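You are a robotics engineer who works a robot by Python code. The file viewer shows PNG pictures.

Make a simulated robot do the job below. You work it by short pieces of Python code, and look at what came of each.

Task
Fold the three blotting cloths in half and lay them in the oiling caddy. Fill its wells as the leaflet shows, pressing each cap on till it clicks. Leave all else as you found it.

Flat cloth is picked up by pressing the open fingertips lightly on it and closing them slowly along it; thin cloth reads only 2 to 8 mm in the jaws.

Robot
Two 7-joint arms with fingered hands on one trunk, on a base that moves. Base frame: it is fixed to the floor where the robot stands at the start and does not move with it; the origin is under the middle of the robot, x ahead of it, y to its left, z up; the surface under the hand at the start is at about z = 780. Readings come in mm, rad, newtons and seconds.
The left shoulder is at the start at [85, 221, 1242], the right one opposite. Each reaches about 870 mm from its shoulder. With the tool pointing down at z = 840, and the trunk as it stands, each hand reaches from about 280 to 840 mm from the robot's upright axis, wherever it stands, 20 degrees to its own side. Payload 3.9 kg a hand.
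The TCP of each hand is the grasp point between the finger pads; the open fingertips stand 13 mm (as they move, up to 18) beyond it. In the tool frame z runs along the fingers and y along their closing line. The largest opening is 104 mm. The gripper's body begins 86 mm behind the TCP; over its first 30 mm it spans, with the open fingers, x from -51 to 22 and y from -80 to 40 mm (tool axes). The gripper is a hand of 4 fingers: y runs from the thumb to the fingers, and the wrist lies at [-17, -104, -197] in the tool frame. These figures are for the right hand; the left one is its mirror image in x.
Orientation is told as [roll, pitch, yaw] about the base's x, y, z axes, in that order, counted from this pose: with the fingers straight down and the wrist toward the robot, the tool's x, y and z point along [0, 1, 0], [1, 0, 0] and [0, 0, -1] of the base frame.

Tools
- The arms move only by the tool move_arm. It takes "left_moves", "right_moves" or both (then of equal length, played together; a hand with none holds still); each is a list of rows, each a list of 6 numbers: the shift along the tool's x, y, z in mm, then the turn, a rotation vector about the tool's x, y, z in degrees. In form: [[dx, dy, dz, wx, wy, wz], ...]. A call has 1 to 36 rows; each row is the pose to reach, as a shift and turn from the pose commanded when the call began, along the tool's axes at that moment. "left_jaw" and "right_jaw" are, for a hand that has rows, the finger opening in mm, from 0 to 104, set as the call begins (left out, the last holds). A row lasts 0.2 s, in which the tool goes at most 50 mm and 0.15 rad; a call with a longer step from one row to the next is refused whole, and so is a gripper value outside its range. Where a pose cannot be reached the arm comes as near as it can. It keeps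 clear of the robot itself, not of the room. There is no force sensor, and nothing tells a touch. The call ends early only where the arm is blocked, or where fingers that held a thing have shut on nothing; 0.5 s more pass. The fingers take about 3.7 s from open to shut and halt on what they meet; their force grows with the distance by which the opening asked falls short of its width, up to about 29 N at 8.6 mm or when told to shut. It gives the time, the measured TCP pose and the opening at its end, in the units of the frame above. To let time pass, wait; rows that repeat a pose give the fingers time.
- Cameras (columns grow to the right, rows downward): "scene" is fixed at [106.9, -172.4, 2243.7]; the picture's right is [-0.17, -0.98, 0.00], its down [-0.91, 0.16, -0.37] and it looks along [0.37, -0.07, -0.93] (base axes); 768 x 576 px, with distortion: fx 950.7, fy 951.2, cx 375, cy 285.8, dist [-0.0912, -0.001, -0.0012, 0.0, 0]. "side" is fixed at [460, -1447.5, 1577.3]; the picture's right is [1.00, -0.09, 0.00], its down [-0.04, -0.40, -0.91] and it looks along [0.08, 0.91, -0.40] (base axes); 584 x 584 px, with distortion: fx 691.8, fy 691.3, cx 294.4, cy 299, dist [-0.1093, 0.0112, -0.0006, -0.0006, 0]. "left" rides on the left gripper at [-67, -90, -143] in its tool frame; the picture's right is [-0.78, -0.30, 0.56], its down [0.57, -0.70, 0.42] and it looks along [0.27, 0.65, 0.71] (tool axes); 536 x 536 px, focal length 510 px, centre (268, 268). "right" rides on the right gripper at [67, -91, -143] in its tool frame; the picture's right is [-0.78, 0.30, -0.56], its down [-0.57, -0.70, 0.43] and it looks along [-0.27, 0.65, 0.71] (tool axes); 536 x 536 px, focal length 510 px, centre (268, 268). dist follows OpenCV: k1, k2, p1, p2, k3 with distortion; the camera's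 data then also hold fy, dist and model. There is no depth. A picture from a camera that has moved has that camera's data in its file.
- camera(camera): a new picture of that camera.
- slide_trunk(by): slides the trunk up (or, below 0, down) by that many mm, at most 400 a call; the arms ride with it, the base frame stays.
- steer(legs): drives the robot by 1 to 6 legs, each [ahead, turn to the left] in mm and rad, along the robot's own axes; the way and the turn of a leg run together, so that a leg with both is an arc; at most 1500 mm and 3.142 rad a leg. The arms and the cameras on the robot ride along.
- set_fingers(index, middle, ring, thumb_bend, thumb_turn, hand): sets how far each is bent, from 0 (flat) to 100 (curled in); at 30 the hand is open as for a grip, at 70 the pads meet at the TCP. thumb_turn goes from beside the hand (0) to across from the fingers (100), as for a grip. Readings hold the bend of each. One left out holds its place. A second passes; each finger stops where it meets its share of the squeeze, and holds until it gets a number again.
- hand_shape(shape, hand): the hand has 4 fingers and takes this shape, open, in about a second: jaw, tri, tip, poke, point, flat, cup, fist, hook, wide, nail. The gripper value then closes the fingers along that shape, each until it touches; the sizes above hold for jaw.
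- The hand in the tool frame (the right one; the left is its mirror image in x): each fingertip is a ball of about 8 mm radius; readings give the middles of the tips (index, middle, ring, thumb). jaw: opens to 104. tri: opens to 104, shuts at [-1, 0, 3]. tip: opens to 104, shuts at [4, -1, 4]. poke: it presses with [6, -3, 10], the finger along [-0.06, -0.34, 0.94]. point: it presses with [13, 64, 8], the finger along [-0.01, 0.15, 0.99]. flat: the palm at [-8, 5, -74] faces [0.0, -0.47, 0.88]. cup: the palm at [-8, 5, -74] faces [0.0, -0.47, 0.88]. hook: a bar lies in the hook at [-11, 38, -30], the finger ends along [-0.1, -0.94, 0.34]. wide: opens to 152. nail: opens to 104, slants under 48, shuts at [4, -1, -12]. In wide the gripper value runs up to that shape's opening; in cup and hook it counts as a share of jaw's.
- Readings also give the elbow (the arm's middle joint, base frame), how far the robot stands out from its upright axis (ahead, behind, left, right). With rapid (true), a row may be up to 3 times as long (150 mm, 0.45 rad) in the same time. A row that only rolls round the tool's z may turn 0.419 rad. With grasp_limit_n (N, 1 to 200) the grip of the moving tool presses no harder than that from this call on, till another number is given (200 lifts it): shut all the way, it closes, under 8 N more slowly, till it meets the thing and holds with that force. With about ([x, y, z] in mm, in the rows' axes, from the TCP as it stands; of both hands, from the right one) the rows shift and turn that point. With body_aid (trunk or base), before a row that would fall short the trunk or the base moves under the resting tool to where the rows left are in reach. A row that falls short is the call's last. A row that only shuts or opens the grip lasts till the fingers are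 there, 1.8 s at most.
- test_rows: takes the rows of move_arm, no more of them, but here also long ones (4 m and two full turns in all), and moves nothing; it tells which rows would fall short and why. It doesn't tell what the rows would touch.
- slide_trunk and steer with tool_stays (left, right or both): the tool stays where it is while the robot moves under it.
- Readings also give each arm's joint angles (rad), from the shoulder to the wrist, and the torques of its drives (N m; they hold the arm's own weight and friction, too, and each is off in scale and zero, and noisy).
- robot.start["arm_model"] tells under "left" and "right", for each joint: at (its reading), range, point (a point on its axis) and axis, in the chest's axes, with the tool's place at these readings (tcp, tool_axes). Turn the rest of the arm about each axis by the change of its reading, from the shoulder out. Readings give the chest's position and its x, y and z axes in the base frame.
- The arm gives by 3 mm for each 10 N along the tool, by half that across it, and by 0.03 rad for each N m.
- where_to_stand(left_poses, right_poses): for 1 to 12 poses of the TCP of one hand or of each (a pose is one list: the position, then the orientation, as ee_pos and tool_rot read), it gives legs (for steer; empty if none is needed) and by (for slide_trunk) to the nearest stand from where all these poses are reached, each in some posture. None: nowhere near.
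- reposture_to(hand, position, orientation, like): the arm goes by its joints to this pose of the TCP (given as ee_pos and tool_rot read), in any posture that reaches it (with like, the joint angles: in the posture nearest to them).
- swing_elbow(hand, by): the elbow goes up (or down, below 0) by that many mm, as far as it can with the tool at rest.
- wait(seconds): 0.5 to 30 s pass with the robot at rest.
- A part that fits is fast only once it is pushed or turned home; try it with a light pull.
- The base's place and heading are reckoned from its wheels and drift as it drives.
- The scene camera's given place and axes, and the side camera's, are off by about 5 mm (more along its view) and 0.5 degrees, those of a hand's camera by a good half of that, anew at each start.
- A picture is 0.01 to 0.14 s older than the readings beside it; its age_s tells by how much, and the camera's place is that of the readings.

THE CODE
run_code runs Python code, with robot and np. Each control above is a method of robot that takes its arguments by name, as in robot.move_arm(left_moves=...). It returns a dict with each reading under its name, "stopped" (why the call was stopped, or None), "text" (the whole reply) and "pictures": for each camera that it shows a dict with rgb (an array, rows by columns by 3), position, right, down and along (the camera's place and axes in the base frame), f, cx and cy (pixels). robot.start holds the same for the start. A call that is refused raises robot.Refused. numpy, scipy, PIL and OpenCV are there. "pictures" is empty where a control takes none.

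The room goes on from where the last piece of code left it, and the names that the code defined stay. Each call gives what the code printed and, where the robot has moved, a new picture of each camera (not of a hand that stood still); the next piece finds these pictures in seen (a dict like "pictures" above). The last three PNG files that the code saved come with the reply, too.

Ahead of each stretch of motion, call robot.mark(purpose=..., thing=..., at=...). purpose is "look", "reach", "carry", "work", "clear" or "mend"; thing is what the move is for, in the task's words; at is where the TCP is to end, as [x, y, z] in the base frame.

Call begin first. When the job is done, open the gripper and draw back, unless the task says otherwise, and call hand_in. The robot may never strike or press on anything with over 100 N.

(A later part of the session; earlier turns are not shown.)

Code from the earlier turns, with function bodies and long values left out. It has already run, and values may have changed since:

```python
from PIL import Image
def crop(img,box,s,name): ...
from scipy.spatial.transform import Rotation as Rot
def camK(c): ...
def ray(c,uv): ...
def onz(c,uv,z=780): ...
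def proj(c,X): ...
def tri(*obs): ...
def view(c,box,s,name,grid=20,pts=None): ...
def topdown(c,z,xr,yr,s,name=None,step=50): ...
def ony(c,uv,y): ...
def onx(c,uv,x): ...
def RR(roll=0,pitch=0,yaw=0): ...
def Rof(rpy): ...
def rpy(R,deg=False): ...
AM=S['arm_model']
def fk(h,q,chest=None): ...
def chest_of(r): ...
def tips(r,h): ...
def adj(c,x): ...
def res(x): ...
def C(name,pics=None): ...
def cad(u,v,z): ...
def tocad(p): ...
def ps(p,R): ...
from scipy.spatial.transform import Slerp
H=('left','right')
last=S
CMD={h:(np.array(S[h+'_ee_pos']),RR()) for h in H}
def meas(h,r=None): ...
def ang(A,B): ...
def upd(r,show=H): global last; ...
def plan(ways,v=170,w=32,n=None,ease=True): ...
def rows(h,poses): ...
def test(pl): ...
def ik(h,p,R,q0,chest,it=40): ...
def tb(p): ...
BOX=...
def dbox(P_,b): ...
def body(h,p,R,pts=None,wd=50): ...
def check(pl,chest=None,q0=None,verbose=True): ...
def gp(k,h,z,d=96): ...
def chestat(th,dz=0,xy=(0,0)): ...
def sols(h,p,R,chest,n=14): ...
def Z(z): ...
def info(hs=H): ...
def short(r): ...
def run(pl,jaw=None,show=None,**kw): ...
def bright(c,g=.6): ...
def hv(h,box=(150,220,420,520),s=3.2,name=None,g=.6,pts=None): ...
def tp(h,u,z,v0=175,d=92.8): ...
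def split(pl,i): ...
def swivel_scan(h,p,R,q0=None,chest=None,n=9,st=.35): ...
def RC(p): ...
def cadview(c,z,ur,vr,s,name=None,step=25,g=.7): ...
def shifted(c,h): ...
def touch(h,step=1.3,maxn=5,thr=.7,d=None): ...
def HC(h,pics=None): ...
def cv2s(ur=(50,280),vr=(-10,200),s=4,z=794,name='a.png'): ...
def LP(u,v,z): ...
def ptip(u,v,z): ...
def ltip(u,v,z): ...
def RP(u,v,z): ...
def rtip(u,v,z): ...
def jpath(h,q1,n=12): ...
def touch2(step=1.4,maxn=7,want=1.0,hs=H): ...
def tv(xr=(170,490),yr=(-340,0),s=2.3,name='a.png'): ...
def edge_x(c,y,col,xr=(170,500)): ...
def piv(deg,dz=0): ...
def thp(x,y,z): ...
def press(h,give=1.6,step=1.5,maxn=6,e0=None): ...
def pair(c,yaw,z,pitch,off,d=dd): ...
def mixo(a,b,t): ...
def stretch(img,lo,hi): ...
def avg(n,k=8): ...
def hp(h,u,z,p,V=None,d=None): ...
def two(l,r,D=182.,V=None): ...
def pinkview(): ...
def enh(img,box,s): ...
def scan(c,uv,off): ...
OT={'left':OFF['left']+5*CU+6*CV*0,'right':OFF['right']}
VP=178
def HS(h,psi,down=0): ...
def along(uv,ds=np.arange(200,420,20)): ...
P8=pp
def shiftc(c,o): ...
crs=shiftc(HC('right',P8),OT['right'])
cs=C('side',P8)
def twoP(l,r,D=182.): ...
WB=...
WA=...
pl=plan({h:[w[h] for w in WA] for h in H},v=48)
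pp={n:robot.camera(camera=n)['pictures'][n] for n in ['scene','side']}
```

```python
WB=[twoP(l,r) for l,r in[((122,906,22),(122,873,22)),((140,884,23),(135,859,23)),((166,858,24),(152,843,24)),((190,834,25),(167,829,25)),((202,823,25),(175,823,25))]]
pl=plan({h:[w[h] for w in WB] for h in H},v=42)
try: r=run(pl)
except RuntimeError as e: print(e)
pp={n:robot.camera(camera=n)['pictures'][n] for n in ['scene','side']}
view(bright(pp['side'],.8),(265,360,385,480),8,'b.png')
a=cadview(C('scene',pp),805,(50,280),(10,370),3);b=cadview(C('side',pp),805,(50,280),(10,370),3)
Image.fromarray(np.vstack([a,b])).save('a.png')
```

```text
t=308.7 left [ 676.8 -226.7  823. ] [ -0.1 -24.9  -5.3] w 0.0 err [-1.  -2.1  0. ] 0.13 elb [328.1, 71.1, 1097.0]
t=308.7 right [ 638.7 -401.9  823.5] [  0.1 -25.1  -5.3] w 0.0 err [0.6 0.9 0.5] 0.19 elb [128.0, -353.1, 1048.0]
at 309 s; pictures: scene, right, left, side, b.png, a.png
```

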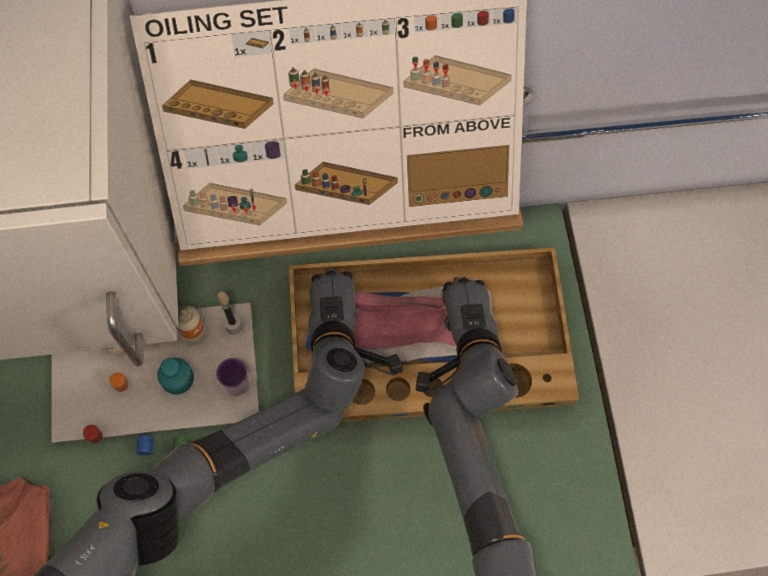

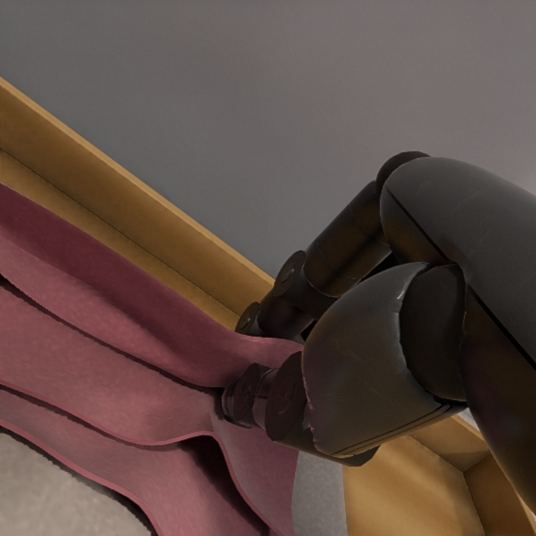

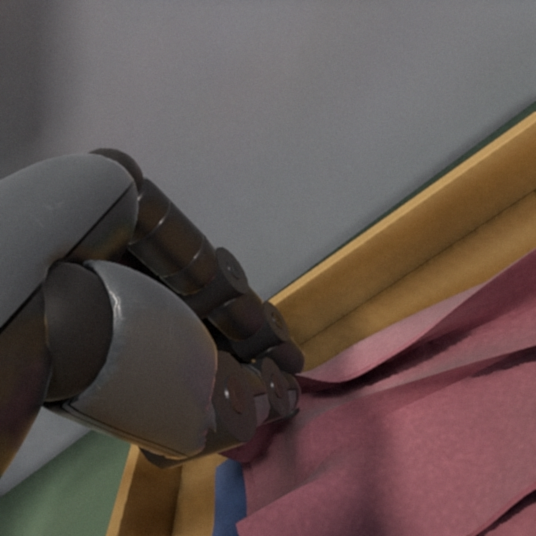

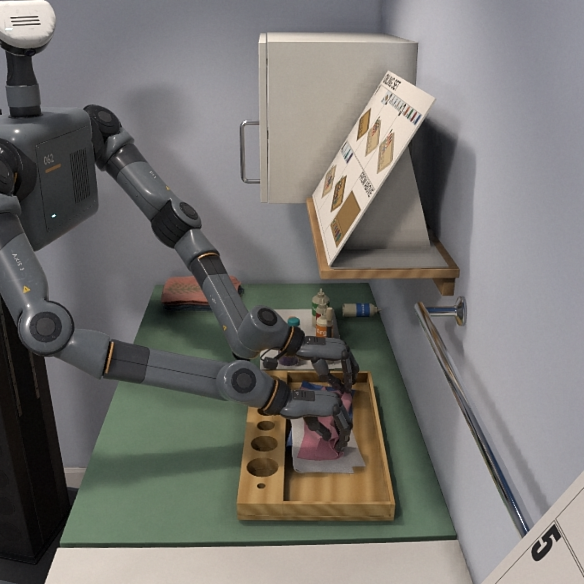

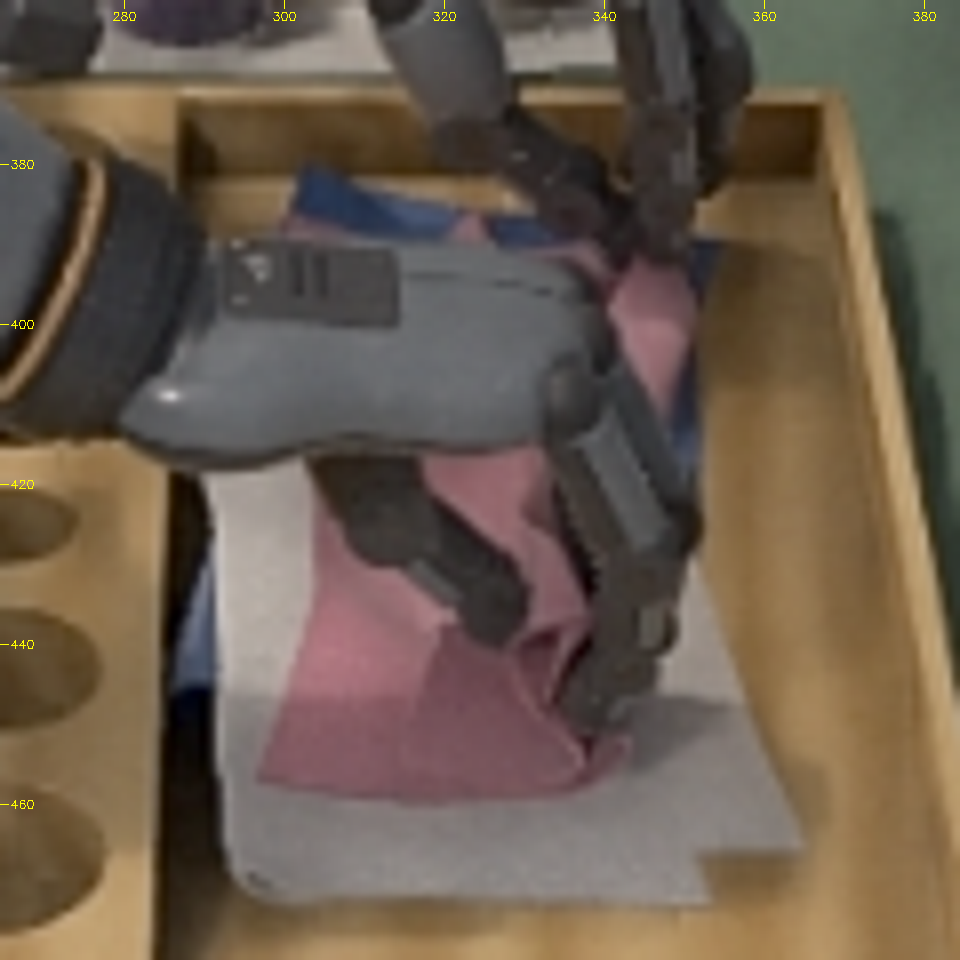

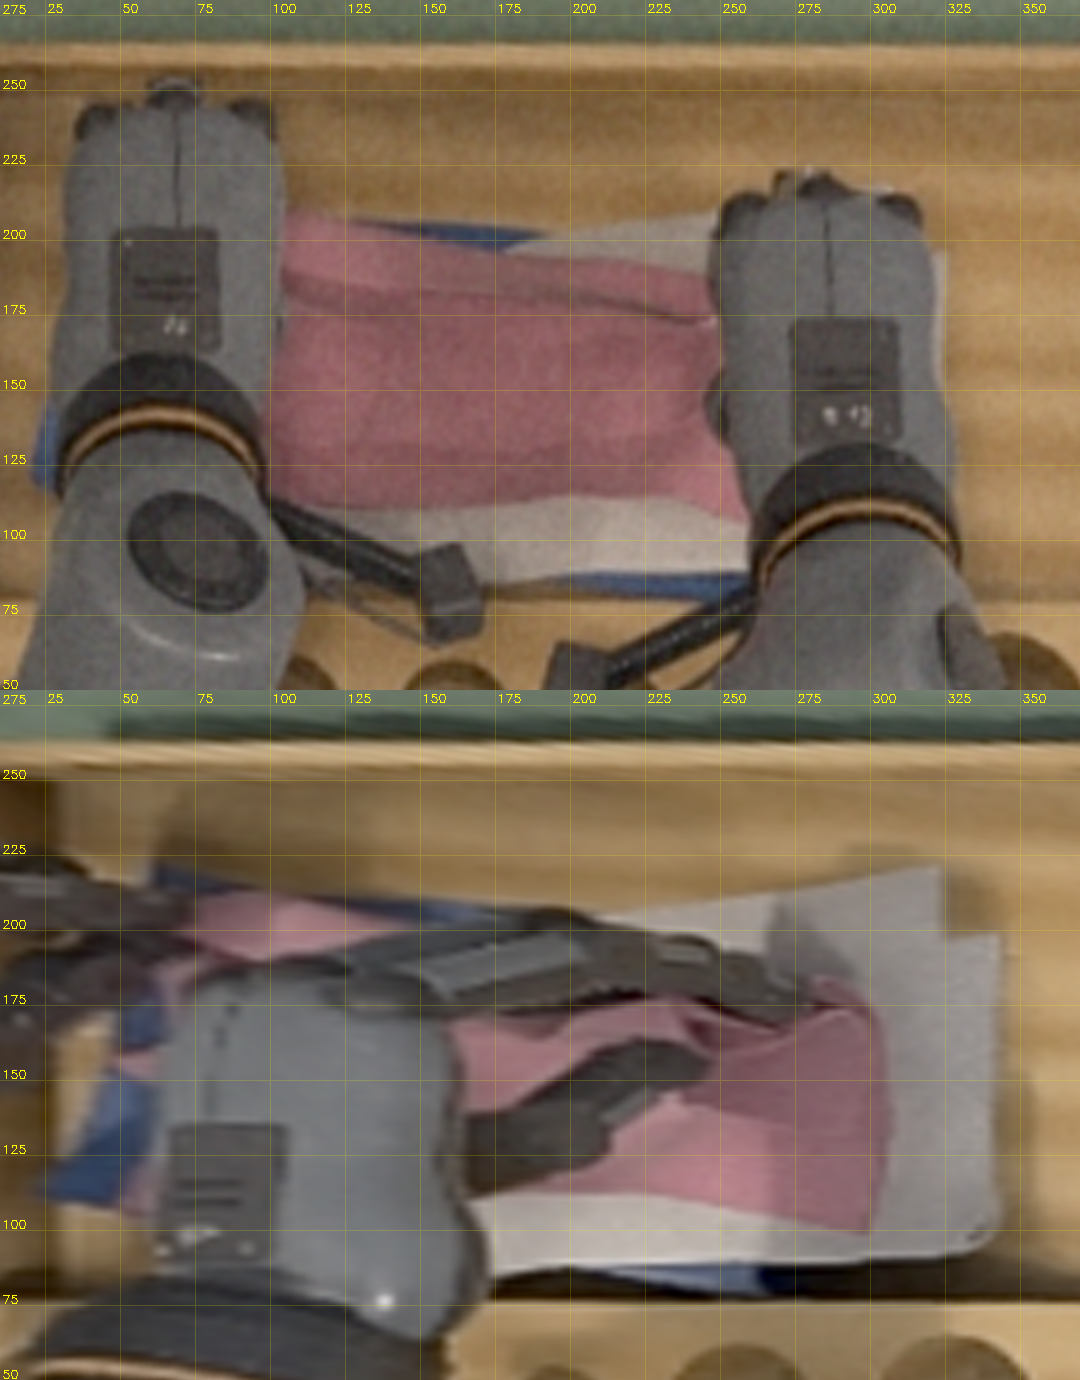

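```python
l0=CMD['left'][0]
a=[(l0+[0,0,2],CMD['left'][1]),(l0+[0,0,7],CMD['left'][1]),(l0+[-1,0,16],CMD['left'][1]),(l0+[-3,0,28],CMD['left'][1]),(l0+[-6,3,42],CMD['left'][1])]
sv=dict(CMD);CMD['left']=a[-1]
ways={'left':[(LP(180,55,895),RC(18)),(LP(165,35,905),RC(10)),(LP(150,40,900),RC(2)),(LP(135,55,880),RC(-4))],
      'right':[(RP(160,250,890),RC(25)),(RP(110,225,995),RR(0,-25,2)),(RP(30,200,1085),RR(0,-25,14)),(np.array([425,-270,1128.]),RR(0,-25,25))]}
pl=plan(ways,v=110);check(pl);CMD.update(sv)
print(tocad([425,-270,1128.]))
```

```text
left N 21 ikerr 0.2 q [0.78, 0.26, -1.0, 1.29, 0.24, -1.31, 1.29] elb [ 355.4  147.3 1094.4] {'cabinet': (66, 14), 'shelf': (64, 15)}
right N 21 ikerr 6.0 q [0.12, 1.56, -0.34, 2.51, 0.8, -0.45, 0.66] elb [ -40.9 -521.4 1275. ] {'shelf': (54, 11), 'caddy': (45, 0)}
arm-arm (23, 0)
[ -51.2  159.8 1128. ]
at 309 s; pictures: none, as the robot has not moved
```

```python
CMD['left']=a[-1]
ways={'left':[(LP(180,45,895),RC(18)),(LP(165,20,905),RC(10)),(LP(150,25,900),RC(2)),(LP(135,55,880),RC(-4))],
      'right':[(RP(160,255,890),RC(25)),(RP(115,235,995),RR(0,-24,0)),(RP(50,210,1080),RR(0,-21,8)),(np.array([478,-270,1122.]),RR(0,-18,15))]}
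pl=plan(ways,v=110);q=check(pl);CMD.update(sv)
swivel_scan('right',*ways['right'][-1],q0=q['right'],n=4,st=.4)
```

```text
left N 20 ikerr 0.3 q [0.78, 0.27, -1.01, 1.29, 0.25, -1.31, 1.29] elb [ 356.8  148.  1095.7] {'cabinet': (59, 13), 'shelf': (63, 15)}
right N 20 ikerr 0.2 q [0.4, 1.09, -0.47, 2.39, 0.73, -1.01, 0.61] elb [  41.3 -499.  1167.6] {'shelf': (48, 11), 'caddy': (45, 0)}
arm-arm (25, 0)
-3 [  40. -525. 1314.] [0.9, 1.5, -1.1, 2.4, 0.6, -0.6, 1.1] 0.1 {}
-2 [  38. -526. 1278.] [0.7, 1.5, -0.9, 2.4, 0.7, -0.7, 0.9] 0.0 {}
-1 [  38. -520. 1229.] [0.5, 1.3, -0.6, 2.4, 0.7, -0.8, 0.8] 0.0 {}
0 [  41. -499. 1168.] [0.4, 1.1, -0.5, 2.4, 0.7, -1.0, 0.6] 0.1 {}
1 [  51. -459. 1105.] [0.3, 0.8, -0.3, 2.4, 0.7, -1.2, 0.4] 0.2 {}
2 [  67. -401. 1055.] [0.3, 0.6, -0.3, 2.4, 0.6, -1.4, 0.2] 0.1 {}
3 [  86. -332. 1023.] [0.3, 0.3, -0.2, 2.3, 0.5, -1.5, 0.1] 0.1 {}
at 309 s; pictures: none, as the robot has not moved
```

```python
robot.mark(purpose='mend',thing='pink blotting cloth',at=[478,-270,1122])
try:
    r=run({'left':a},jaw=60)
    ways['left']=[(LP(180,45,895),RC(20)),(LP(160,15,910),RC(16)),(LP(130,0,920),RC(12)),(LP(90,-10,925),RC(10))]
    pl=plan(ways,v=100);check(pl)
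    r=run(pl)
except RuntimeError as e: print(e)
pp={n:robot.camera(camera=n)['pictures'][n] for n in ['scene','side']}
view(bright(pp['side'],.8),(190,260,390,480),5,'b.png')
```

```text
t=310.8 left [ 671.4 -222.   864.5] [ -0.  -25.   -5.1] w 58.9 err [-0.4 -0.4 -0.5] 0.26 elb [347.1, 107.0, 1096.9]
left N 22 ikerr 0.2 q [0.59, 0.55, -1.08, 1.79, -0.04, -1.42, 1.45] elb [ 338.7  246.6 1081.7] {}
right N 22 ikerr 0.1 q [0.39, 1.09, -0.47, 2.39, 0.73, -1.01, 0.61] elb [  41.3 -498.9 1167.4] {'shelf': (47, 13), 'caddy': (44, 0)}
arm-arm (24, 0)
t=315.9 left [ 570.1 -116.3  924. ] [ -0.1 -10.1  -5.3] w 58.9 err [-0.4 -0.2 -1. ] 0.16 elb [335.9, 246.0, 1079.0]
t=315.9 right [ 476.7 -270.2 1121.8] [  0.1 -17.9  15. ] w 0.0 err [-1.3 -0.2 -0.2] 0.14 elb [38.9, -503.0, 1177.0]
at 317 s; pictures: scene, right, left, side, b.png
```

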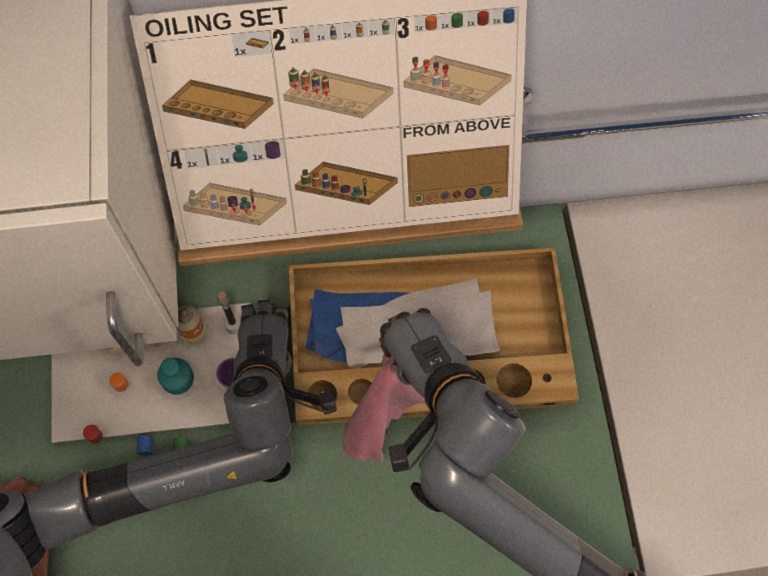

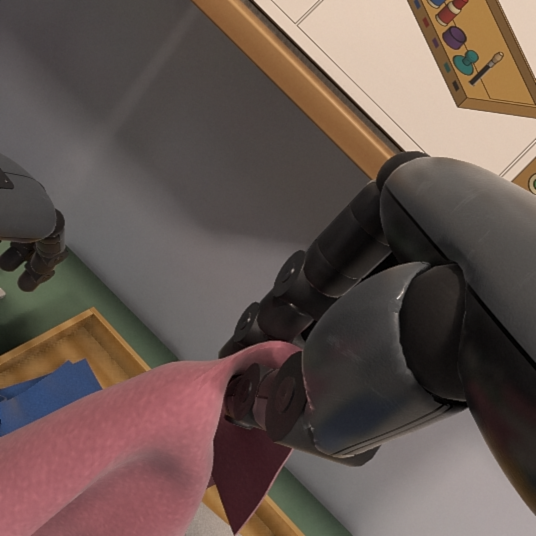

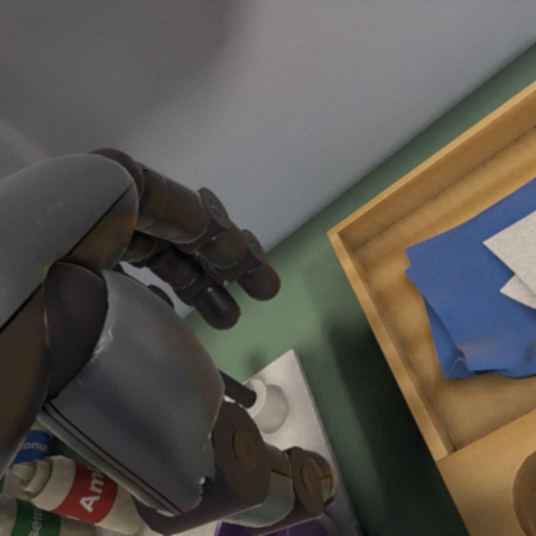

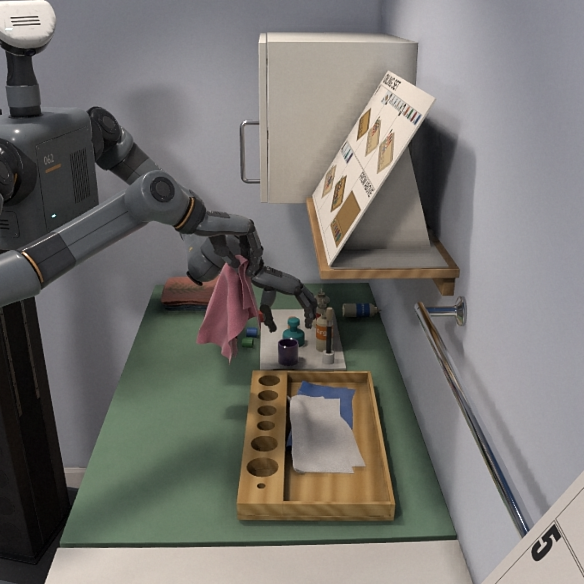

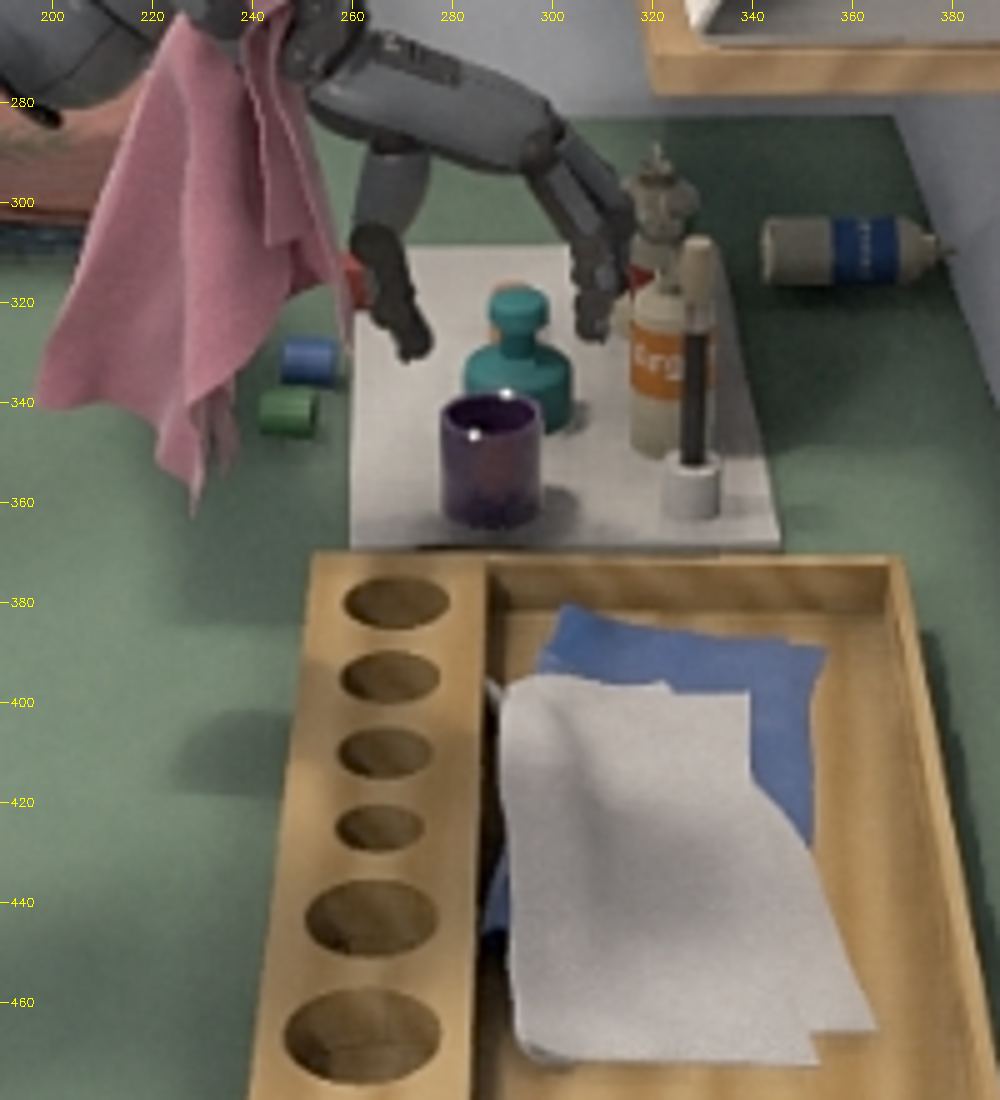

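```python
RL1=HS('left',-60,8)
sl=Slerp([0,1],Rot.from_matrix([CMD['left'][1],RL1]))
ways={'left':[(np.array([505,-60,935.]),sl(.25).as_matrix()),(np.array([420,-45,925.]),sl(.65).as_matrix()),(np.array([365,-95,905.]),RL1)]}
pl=plan(ways,v=110,w=40);check(pl);test(pl)
try: r=run(pl)
except RuntimeError as e: print(e)
print(last['left_joint angles'])
P9={n:robot.camera(camera=n)['pictures'][n] for n in ['scene','side','left']}
view(bright(P9['side'],.7),(185,290,275,380),10,'b.png',grid=5)
view(bright(P9['scene'],.7),(320,350,440,480),7,'a.png',grid=10)
view(bright(P9['left'],.7),(280,200,536,536),3,'c.png',grid=20)
```

```text
left N 14 ikerr 69.9 q [-0.17, 0.74, -1.17, 1.8, -1.46, -1.07, 3.0] elb [ 144.8  371.3 1055.6] {'lwall': (50, 7)}
arm-arm (142, 0)
test 14 left hand would fall short: row 11, 12, 13, 14 (row 11: joint 7 at its end (1 is at the shoulder); short by 5.0 mm and 0.035 rad; another posture of the arm reaches the last pose; with body_aid the robot looks for a place from which the rows are in reach)
left fingertips at the last pose, as now bent (base frame): [[400.0, -81.0, 914.0], [399.0, -78.0, 893.0], [395.0, -72.0, 872.0], [332.0, -116.0, 904.0]]
t=321.2 left [396.2 -56.1 916.7] [-65.9  -6.1  24.5] w 58.9 err [31.2 38.9 11.7] 17.81 elb [53.9, 355.9, 1054.9]
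['left hand out of reach, approached as far as the arm can: row 11 (row 11: joint 7 at its end (1 is at the shoulder); short by 5.0 mm and 0.035 rad)']
move ended early
[-0.48, 0.578, -0.764, 1.97, -1.532, -0.602, 3.018]
at 323 s; pictures: scene, left, side, b.png, a.png, c.png
```

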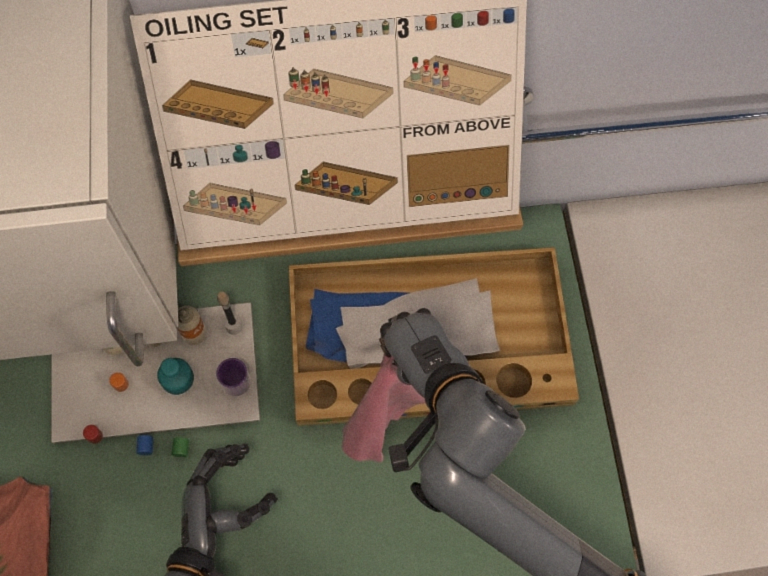

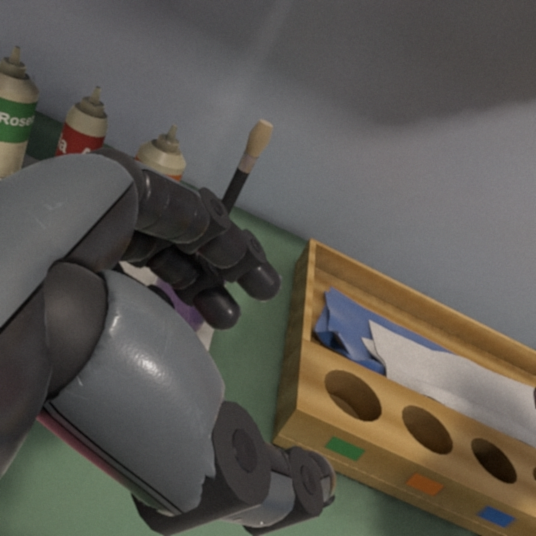

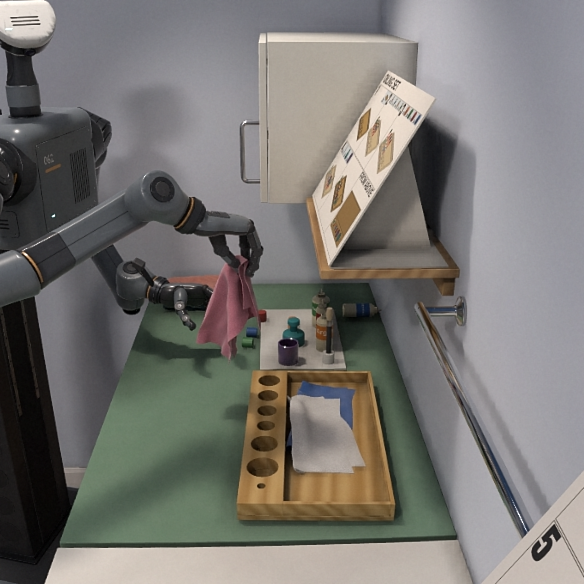

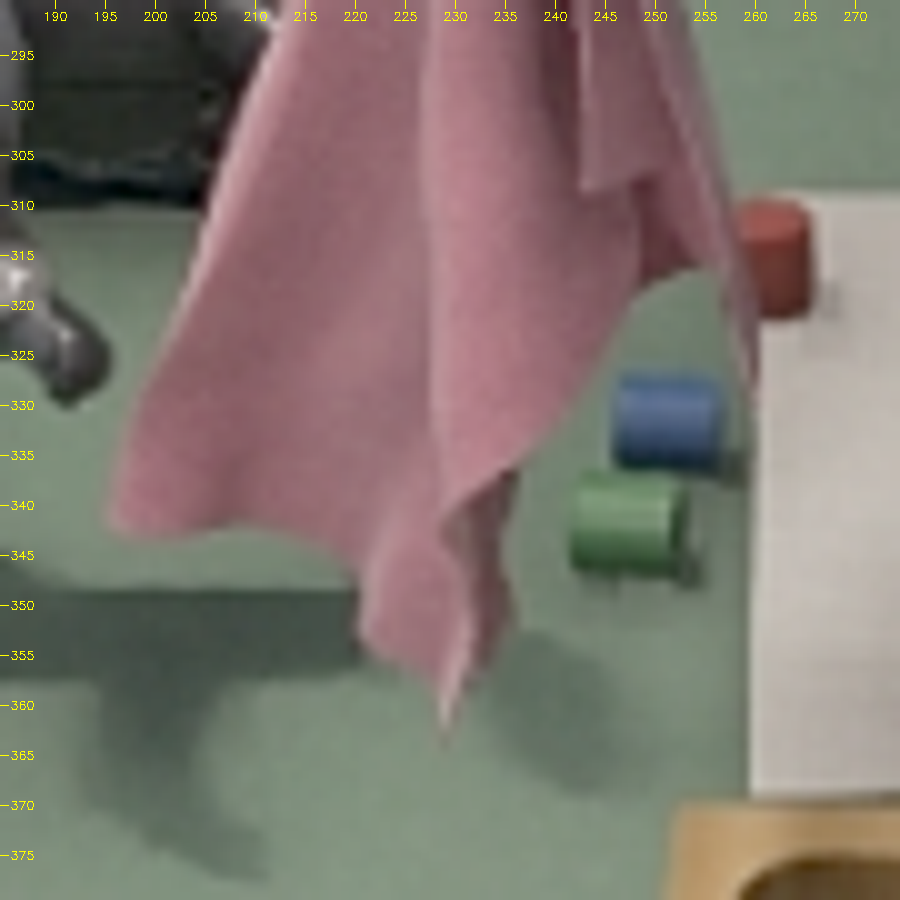

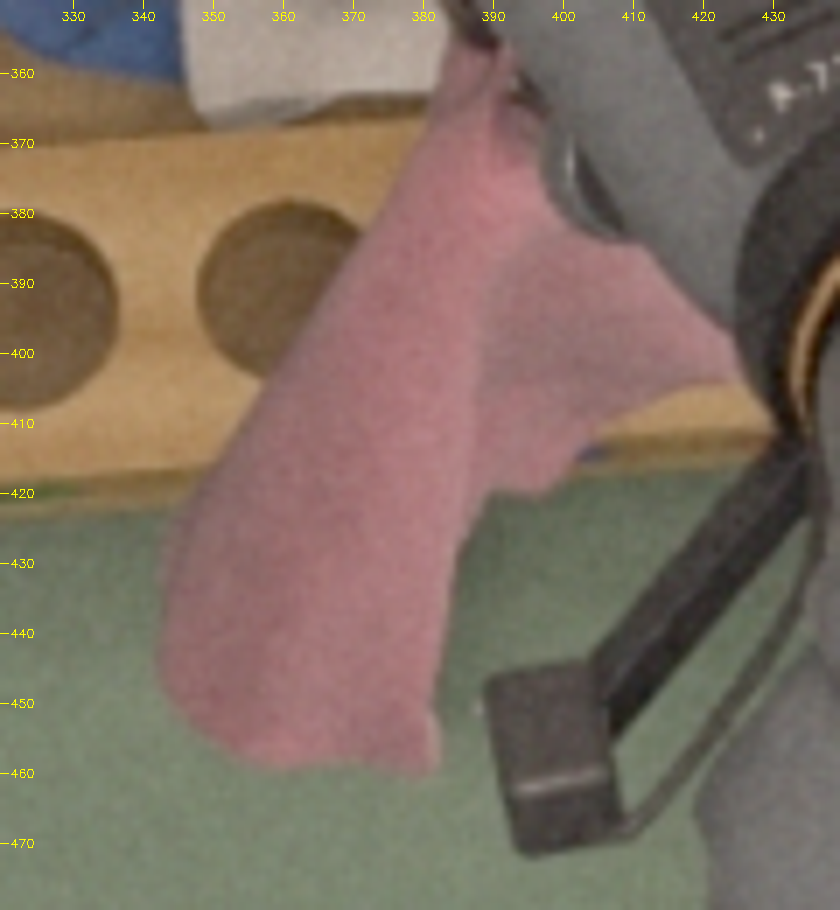

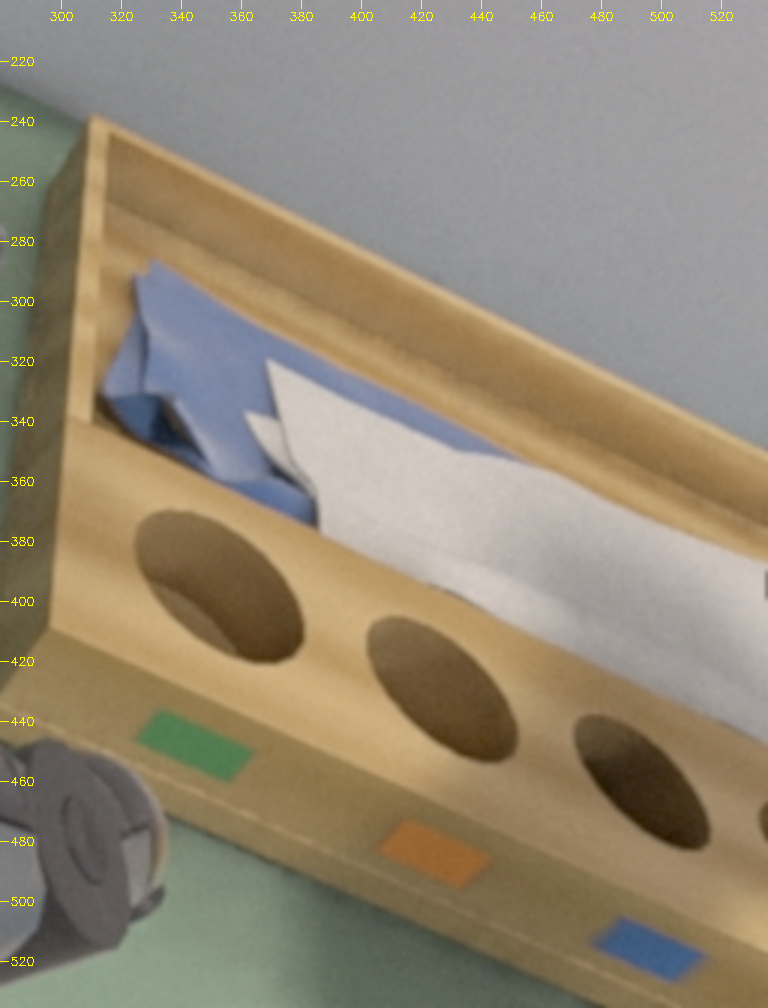

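```python
import inspect
P7={}
for c in ['scene','side','left','right']:
    P7[c]=robot.camera(camera=c)['pictures'][c]
```

```text
at 323 s; pictures: none, as the robot has not moved
```

```python
print(BOX)
print({h:AM[h]['range'] for h in H})
print(last['left_joint angles'],last['right_joint angles'],chest_of(last))
Image.fromarray(P7['scene']['rgb']).resize((1152,864)).save('a.png')
view(P7['side'],(130,170,370,430),4,'b.png')
Image.fromarray(np.hstack([P7['left']['rgb'],P7['right']['rgb']])).save('c.png')
```

```text
{'cabinet': ((np.float64(517.3947709153551), np.float64(25.112766264335757), 1163), (np.float64(847.3947709153551), np.float64(470.11276626433573), 1497)), 'handle': ((np.float64(473.39477091535514), np.float64(55.11276626433576), 1198), (np.float64(517.3947709153551), np.float64(73.11276626433576), 1340)), 'shelf': ((np.float64(617.9904277782138), np.float64(-413.6344515979339), 1163), (np.float64(847.9904277782138), np.float64(16.365548402066107), 1500)), 'wall': ((np.float64(831.3947709153551), -2000, 0), (2000, 2000, 2500)), 'lwall': ((-1000, 500, 0), (2000, 2000, 2500)), 'table': ((195, -1500, 700), (900, 500, 780)), 'shirts': ((215, 300, 780), (460, 500, 840)), 'caddy': ((500, -545, 780), (760, -100, 817))}
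{'left': [[-1.15192, 2.96706], [-0.40143, 2.56563], [-2.56563, 2.56563], [0.03491, 2.51327], [-2.86234, 2.86234], [-2.00713, 2.00713], [-3.00197, 3.00197]], 'right': [[-1.15192, 2.96706], [-0.40143, 2.56563], [-2.56563, 2.56563], [0.03491, 2.51327], [-2.86234, 2.86234], [-2.00713, 2.00713], [-3.00197, 3.00197]]}
[-0.48, 0.578, -0.764, 1.97, -1.532, -0.602, 3.018] [0.405, 1.131, -0.485, 2.391, 0.738, -0.983, 0.632] (array([   0.6,    0. , 1284.9]), array([[ 1. ,  0.3,  0. ],
       [-0.3,  1. ,  0. ],
       [-0. , -0. ,  1. ]]))
at 323 s; pictures: a.png, b.png, c.png
```

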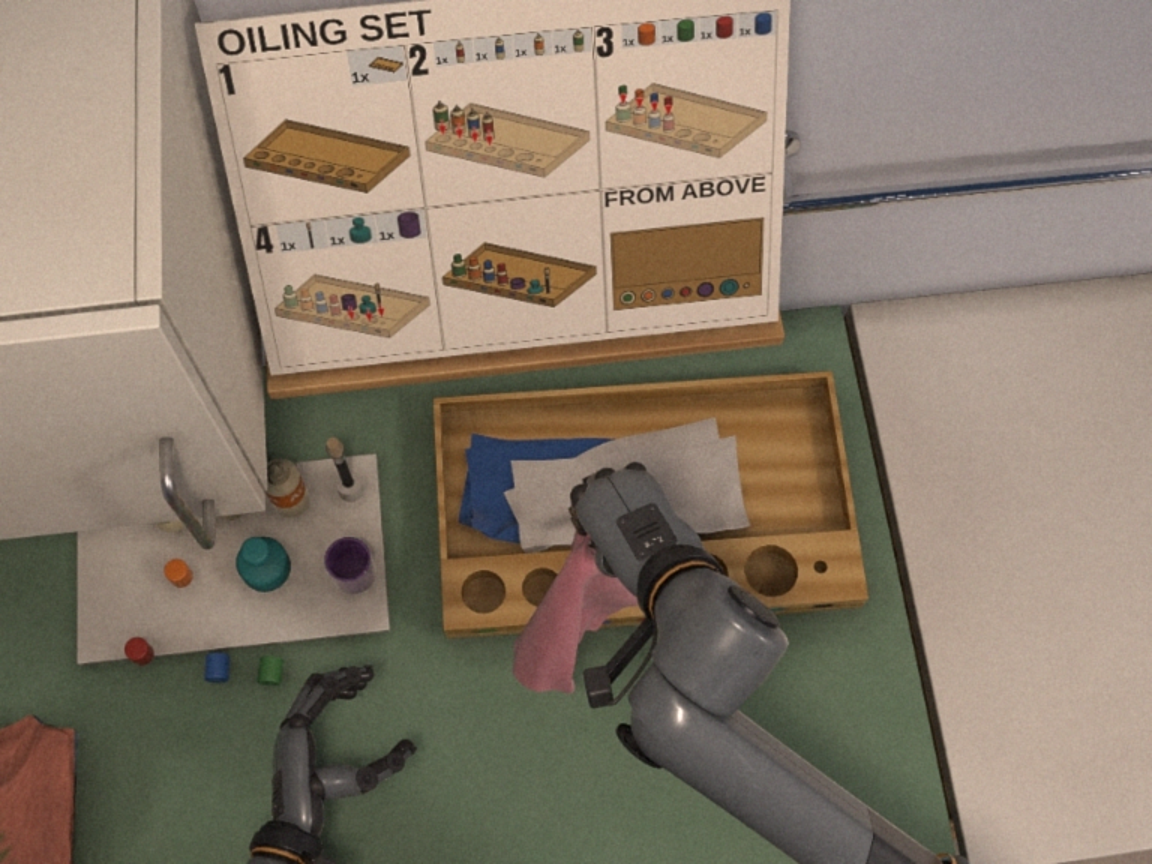

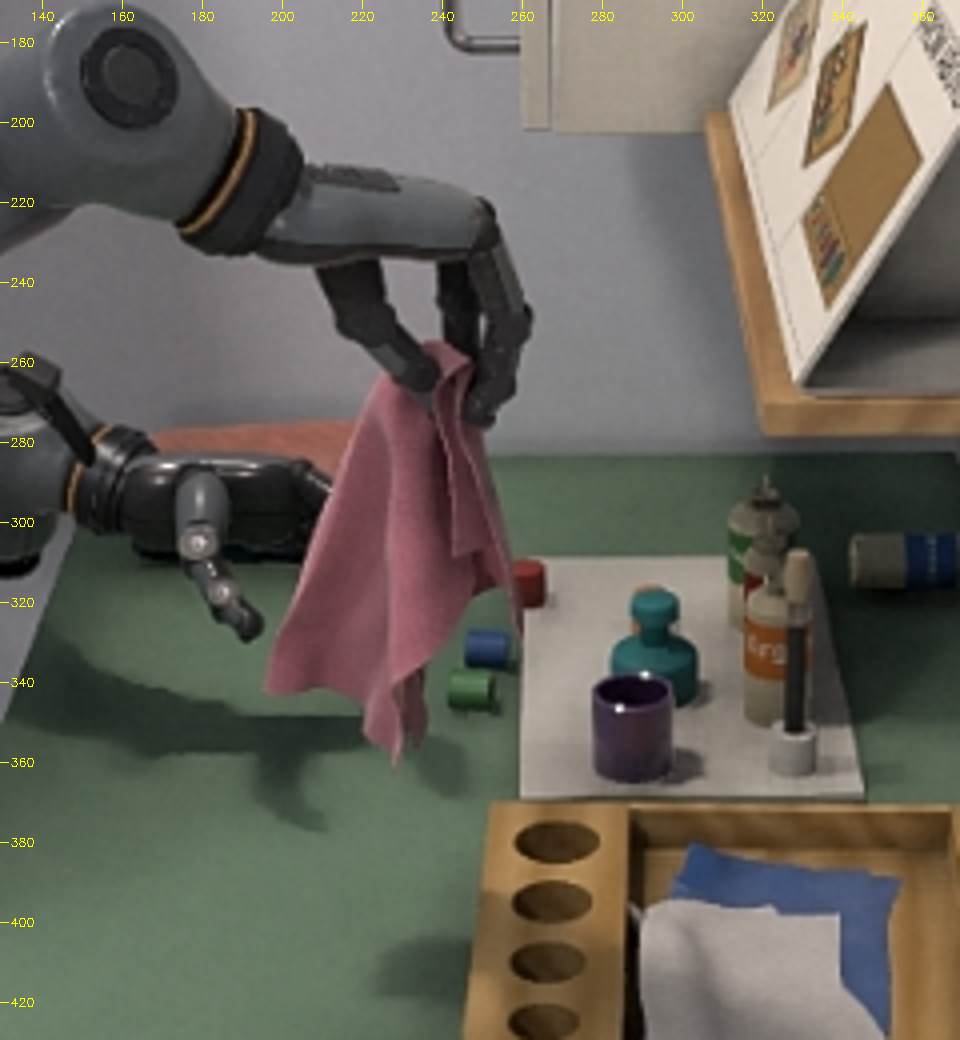

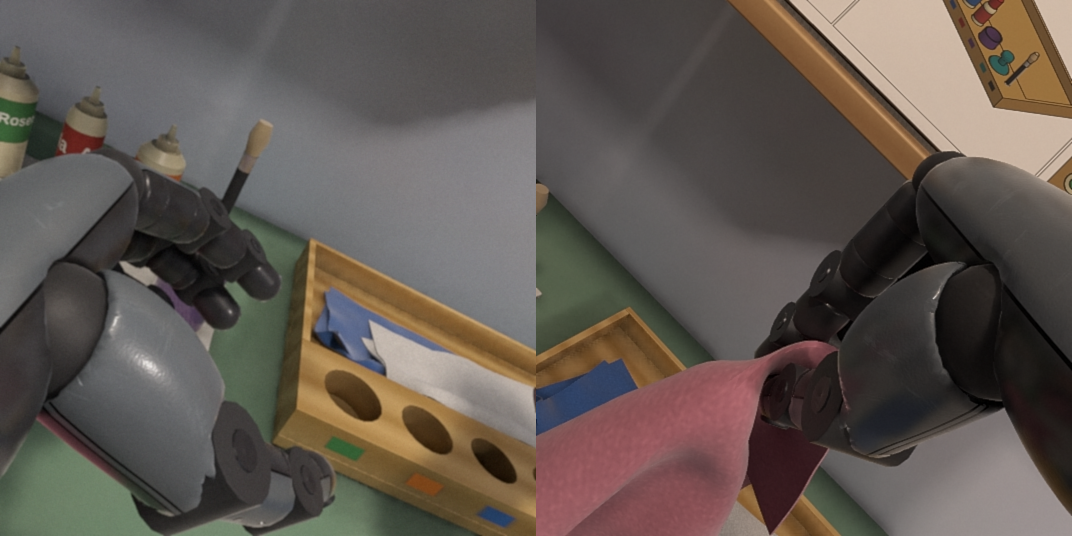

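```python
P7['scene']=avg('scene',6);P7['side']=avg('side',6)
sc=C('scene',P7);sd=C('side',P7)
p,v=ray(sd,(228.5,362))
pts=[ony(sd,(228.5,362),y) for y in range(-320,-160,20)]
for X in pts: print(X.round(),proj(sc,X).round())
view(bright(sc,.7),(320,330,470,480),6,'a.png',10,proj(sc,pts))
view(bright(sd,.7),(185,290,275,390),9,'b.png',10)
print(tri((sd,(196,342)),(sc,(362,461))))
```

```text
[ 443. -320.  952.] [[438. 405.]]
[ 443. -300.  941.] [[423. 409.]]
[ 442. -280.  930.] [[409. 414.]]
[ 442. -260.  919.] [[395. 418.]]
[ 442. -240.  907.] [[381. 423.]]
[ 442. -220.  896.] [[368. 427.]]
[ 441. -200.  885.] [[354. 431.]]
[ 441. -180.  874.] [[341. 436.]]
(array([ 381.6, -203.3,  936.7]), [3.9, 3.9])
at 323 s; pictures: a.png, b.png
```

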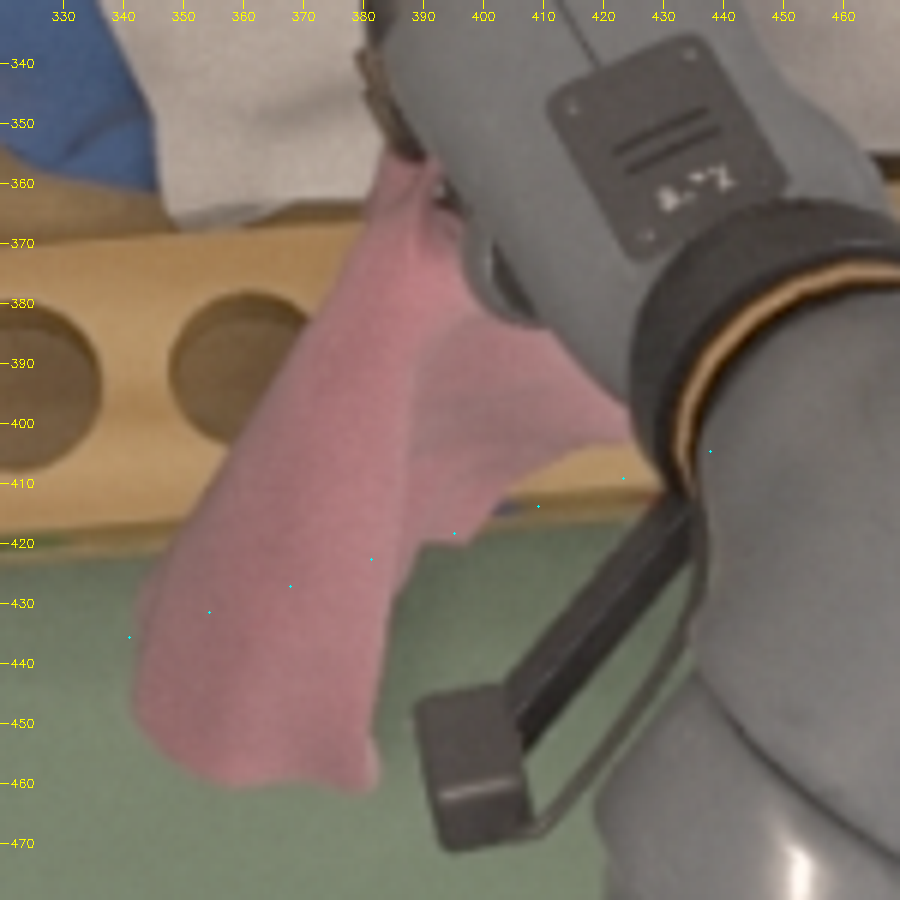

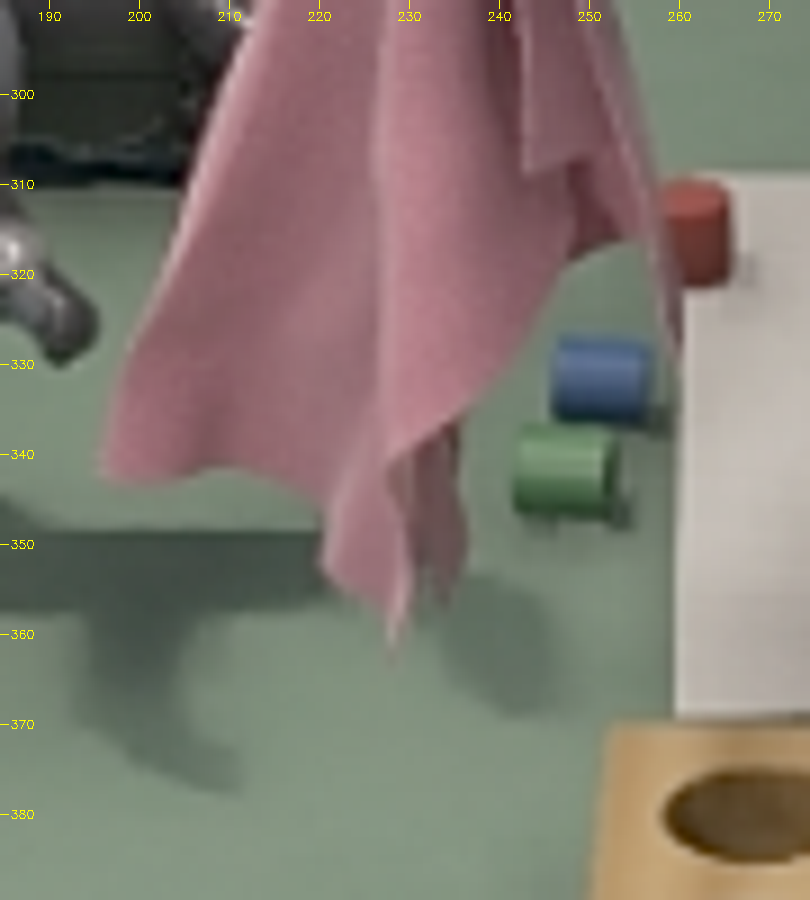

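```python
for psi,dn in[(-60,8),(-75,10),(-90,10),(-105,10),(-75,25)]:
    R=HS('left',psi,dn);p=np.array([450,-205,915.])
    print('psi',psi,dn)
    swivel_scan('left',p,R,n=5,st=.4)
```

```text
psi -60 8
-4 [ 155.  249. 1000.] [-0.0, 0.3, -1.0, 1.5, -1.4, -0.9, 3.0] 48.2 {}
-3 [ 99. 225. 998.] [-0.2, 0.1, -0.8, 1.5, -1.7, -0.7, 3.0] 49.1 {}
-2 [ 162.  252. 1002.] [-0.0, 0.3, -1.0, 1.5, -1.4, -0.9, 3.0] 49.3 {}
-1 [ 92. 217. 998.] [-0.2, 0.1, -0.7, 1.5, -1.7, -0.6, 3.0] 40.1 {}
0 [ 181.  255. 1005.] [0.0, 0.3, -1.1, 1.5, -1.4, -0.9, 3.0] 40.9 {}
1 [ 154.  248. 1000.] [-0.0, 0.3, -1.0, 1.5, -1.5, -0.8, 3.0] 47.3 {}
2 [ 159.  251. 1001.] [-0.0, 0.3, -1.0, 1.5, -1.4, -0.9, 3.0] 49.2 {}
3 [ 158.  250. 1001.] [-0.0, 0.3, -1.0, 1.5, -1.4, -0.9, 3.0] 49.0 {}
4 [ 156.  249. 1001.] [-0.0, 0.3, -1.0, 1.5, -1.4, -0.9, 3.0] 48.4 {}
psi -75 10
-4 [  75.  220. 1001.] [-0.3, 0.1, -0.6, 1.6, -1.8, -0.2, 3.0] 36.6 {}
-3 [ 155.  285. 1010.] [-0.1, 0.4, -0.9, 1.6, -1.4, -0.5, 3.0] 61.2 {}
-2 [  74.  220. 1001.] [-0.3, 0.1, -0.6, 1.6, -1.8, -0.2, 3.0] 39.4 {}
-1 [ 156.  286. 1010.] [-0.1, 0.4, -0.9, 1.6, -1.4, -0.5, 3.0] 60.7 {}
0 [  78.  219. 1000.] [-0.3, 0.1, -0.6, 1.6, -1.8, -0.2, 3.0] 28.3 {}
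1 [ 125.  260. 1002.] [-0.2, 0.3, -0.8, 1.6, -1.5, -0.4, 3.0] 44.3 {}
2 [  74.  226. 1002.] [-0.3, 0.1, -0.6, 1.6, -1.7, -0.2, 3.0] 53.9 {}
3 [ 135.  273. 1005.] [-0.1, 0.3, -0.8, 1.6, -1.4, -0.4, 3.0] 60.3 {}
4 [ 147.  281. 1008.] [-0.1, 0.4, -0.9, 1.6, -1.4, -0.5, 3.0] 62.3 {}
psi -90 10
-4 [ 94. 222. 998.] [-0.2, 0.1, -0.7, 1.7, -0.2, -0.0, 1.6] 0.1 {}
-3 [ 94. 220. 998.] [-0.2, 0.1, -0.7, 1.6, -0.4, 0.0, 1.9] 0.1 {}
-2 [ 91. 213. 998.] [-0.2, 0.1, -0.6, 1.6, -0.7, 0.1, 2.1] 0.0 {}
-1 [ 81. 200. 999.] [-0.3, 0.0, -0.5, 1.5, -1.0, 0.2, 2.4] 0.0 {}
0 [  65.  175. 1002.] [-0.3, -0.1, -0.4, 1.5, -1.3, 0.3, 2.5] 0.0 {}
1 [  45.  135. 1013.] [-0.4, -0.2, -0.3, 1.5, -1.5, 0.5, 2.6] 0.0 {}
2 [  34.   98. 1028.] [-0.4, -0.4, -0.2, 1.5, -1.7, 0.6, 2.6] 0.1 {}
3 [  34.   98. 1028.] [-0.4, -0.4, -0.2, 1.5, -1.7, 0.6, 2.6] 0.1 {}
4 [  34.   98. 1028.] [-0.4, -0.4, -0.2, 1.5, -1.7, 0.6, 2.6] 0.1 {}
psi -105 10
-4 [ 192.  276. 1013.] [0.0, 0.4, -0.8, 1.6, -0.4, 0.2, 2.1] 0.2 {}
-3 [ 179.  266. 1007.] [0.0, 0.4, -0.7, 1.5, -0.7, 0.2, 2.4] 0.0 {}
-2 [ 162.  249. 1001.] [-0.0, 0.3, -0.6, 1.5, -1.0, 0.3, 2.6] 0.0 {}
-1 [138. 224. 996.] [-0.1, 0.2, -0.5, 1.4, -1.2, 0.5, 2.7] 0.2 {}
0 [112. 186. 995.] [-0.2, -0.0, -0.3, 1.4, -1.5, 0.6, 2.8] 0.0 {}
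1 [  90.  140. 1002.] [-0.2, -0.2, -0.1, 1.4, -1.7, 0.8, 2.8] 0.1 {}
2 [  78.   93. 1017.] [-0.2, -0.4, 0.1, 1.4, -1.9, 0.9, 2.7] 0.0 {}
3 [  78.   93. 1017.] [-0.2, -0.4, 0.1, 1.4, -1.9, 0.9, 2.7] 0.1 {}
4 [  78.   93. 1017.] [-0.2, -0.4, 0.1, 1.4, -1.9, 0.9, 2.7] 0.1 {}
psi -75 25
-4 [ 286.  283. 1053.] [0.4, 0.6, -1.3, 1.8, -0.8, -0.9, 3.0] 0.0 {}
-3 [ 286.  283. 1053.] [0.4, 0.6, -1.3, 1.8, -0.8, -0.9, 3.0] 0.0 {}
-2 [ 284.  283. 1052.] [0.4, 0.6, -1.3, 1.8, -0.8, -0.9, 3.0] 0.3 {}
-1 [ 223.  279. 1022.] [0.2, 0.5, -1.1, 1.7, -0.9, -0.8, 2.8] 0.2 {}
0 [ 159.  259. 1003.] [-0.0, 0.3, -0.9, 1.7, -1.0, -0.6, 2.6] 0.2 {}
1 [100. 225. 998.] [-0.2, 0.1, -0.8, 1.7, -1.0, -0.5, 2.4] 0.2 {}
2 [  54.  184. 1004.] [-0.3, -0.0, -0.7, 1.7, -1.0, -0.3, 2.1] 0.0 {}
3 [  25.  148. 1018.] [-0.4, -0.2, -0.6, 1.7, -0.9, -0.3, 1.8] 0.0 {}
4 [   7.  120. 1032.] [-0.5, -0.3, -0.6, 1.7, -0.7, -0.2, 1.5] 0.2 {}
at 323 s; pictures: none, as the robot has not moved
```

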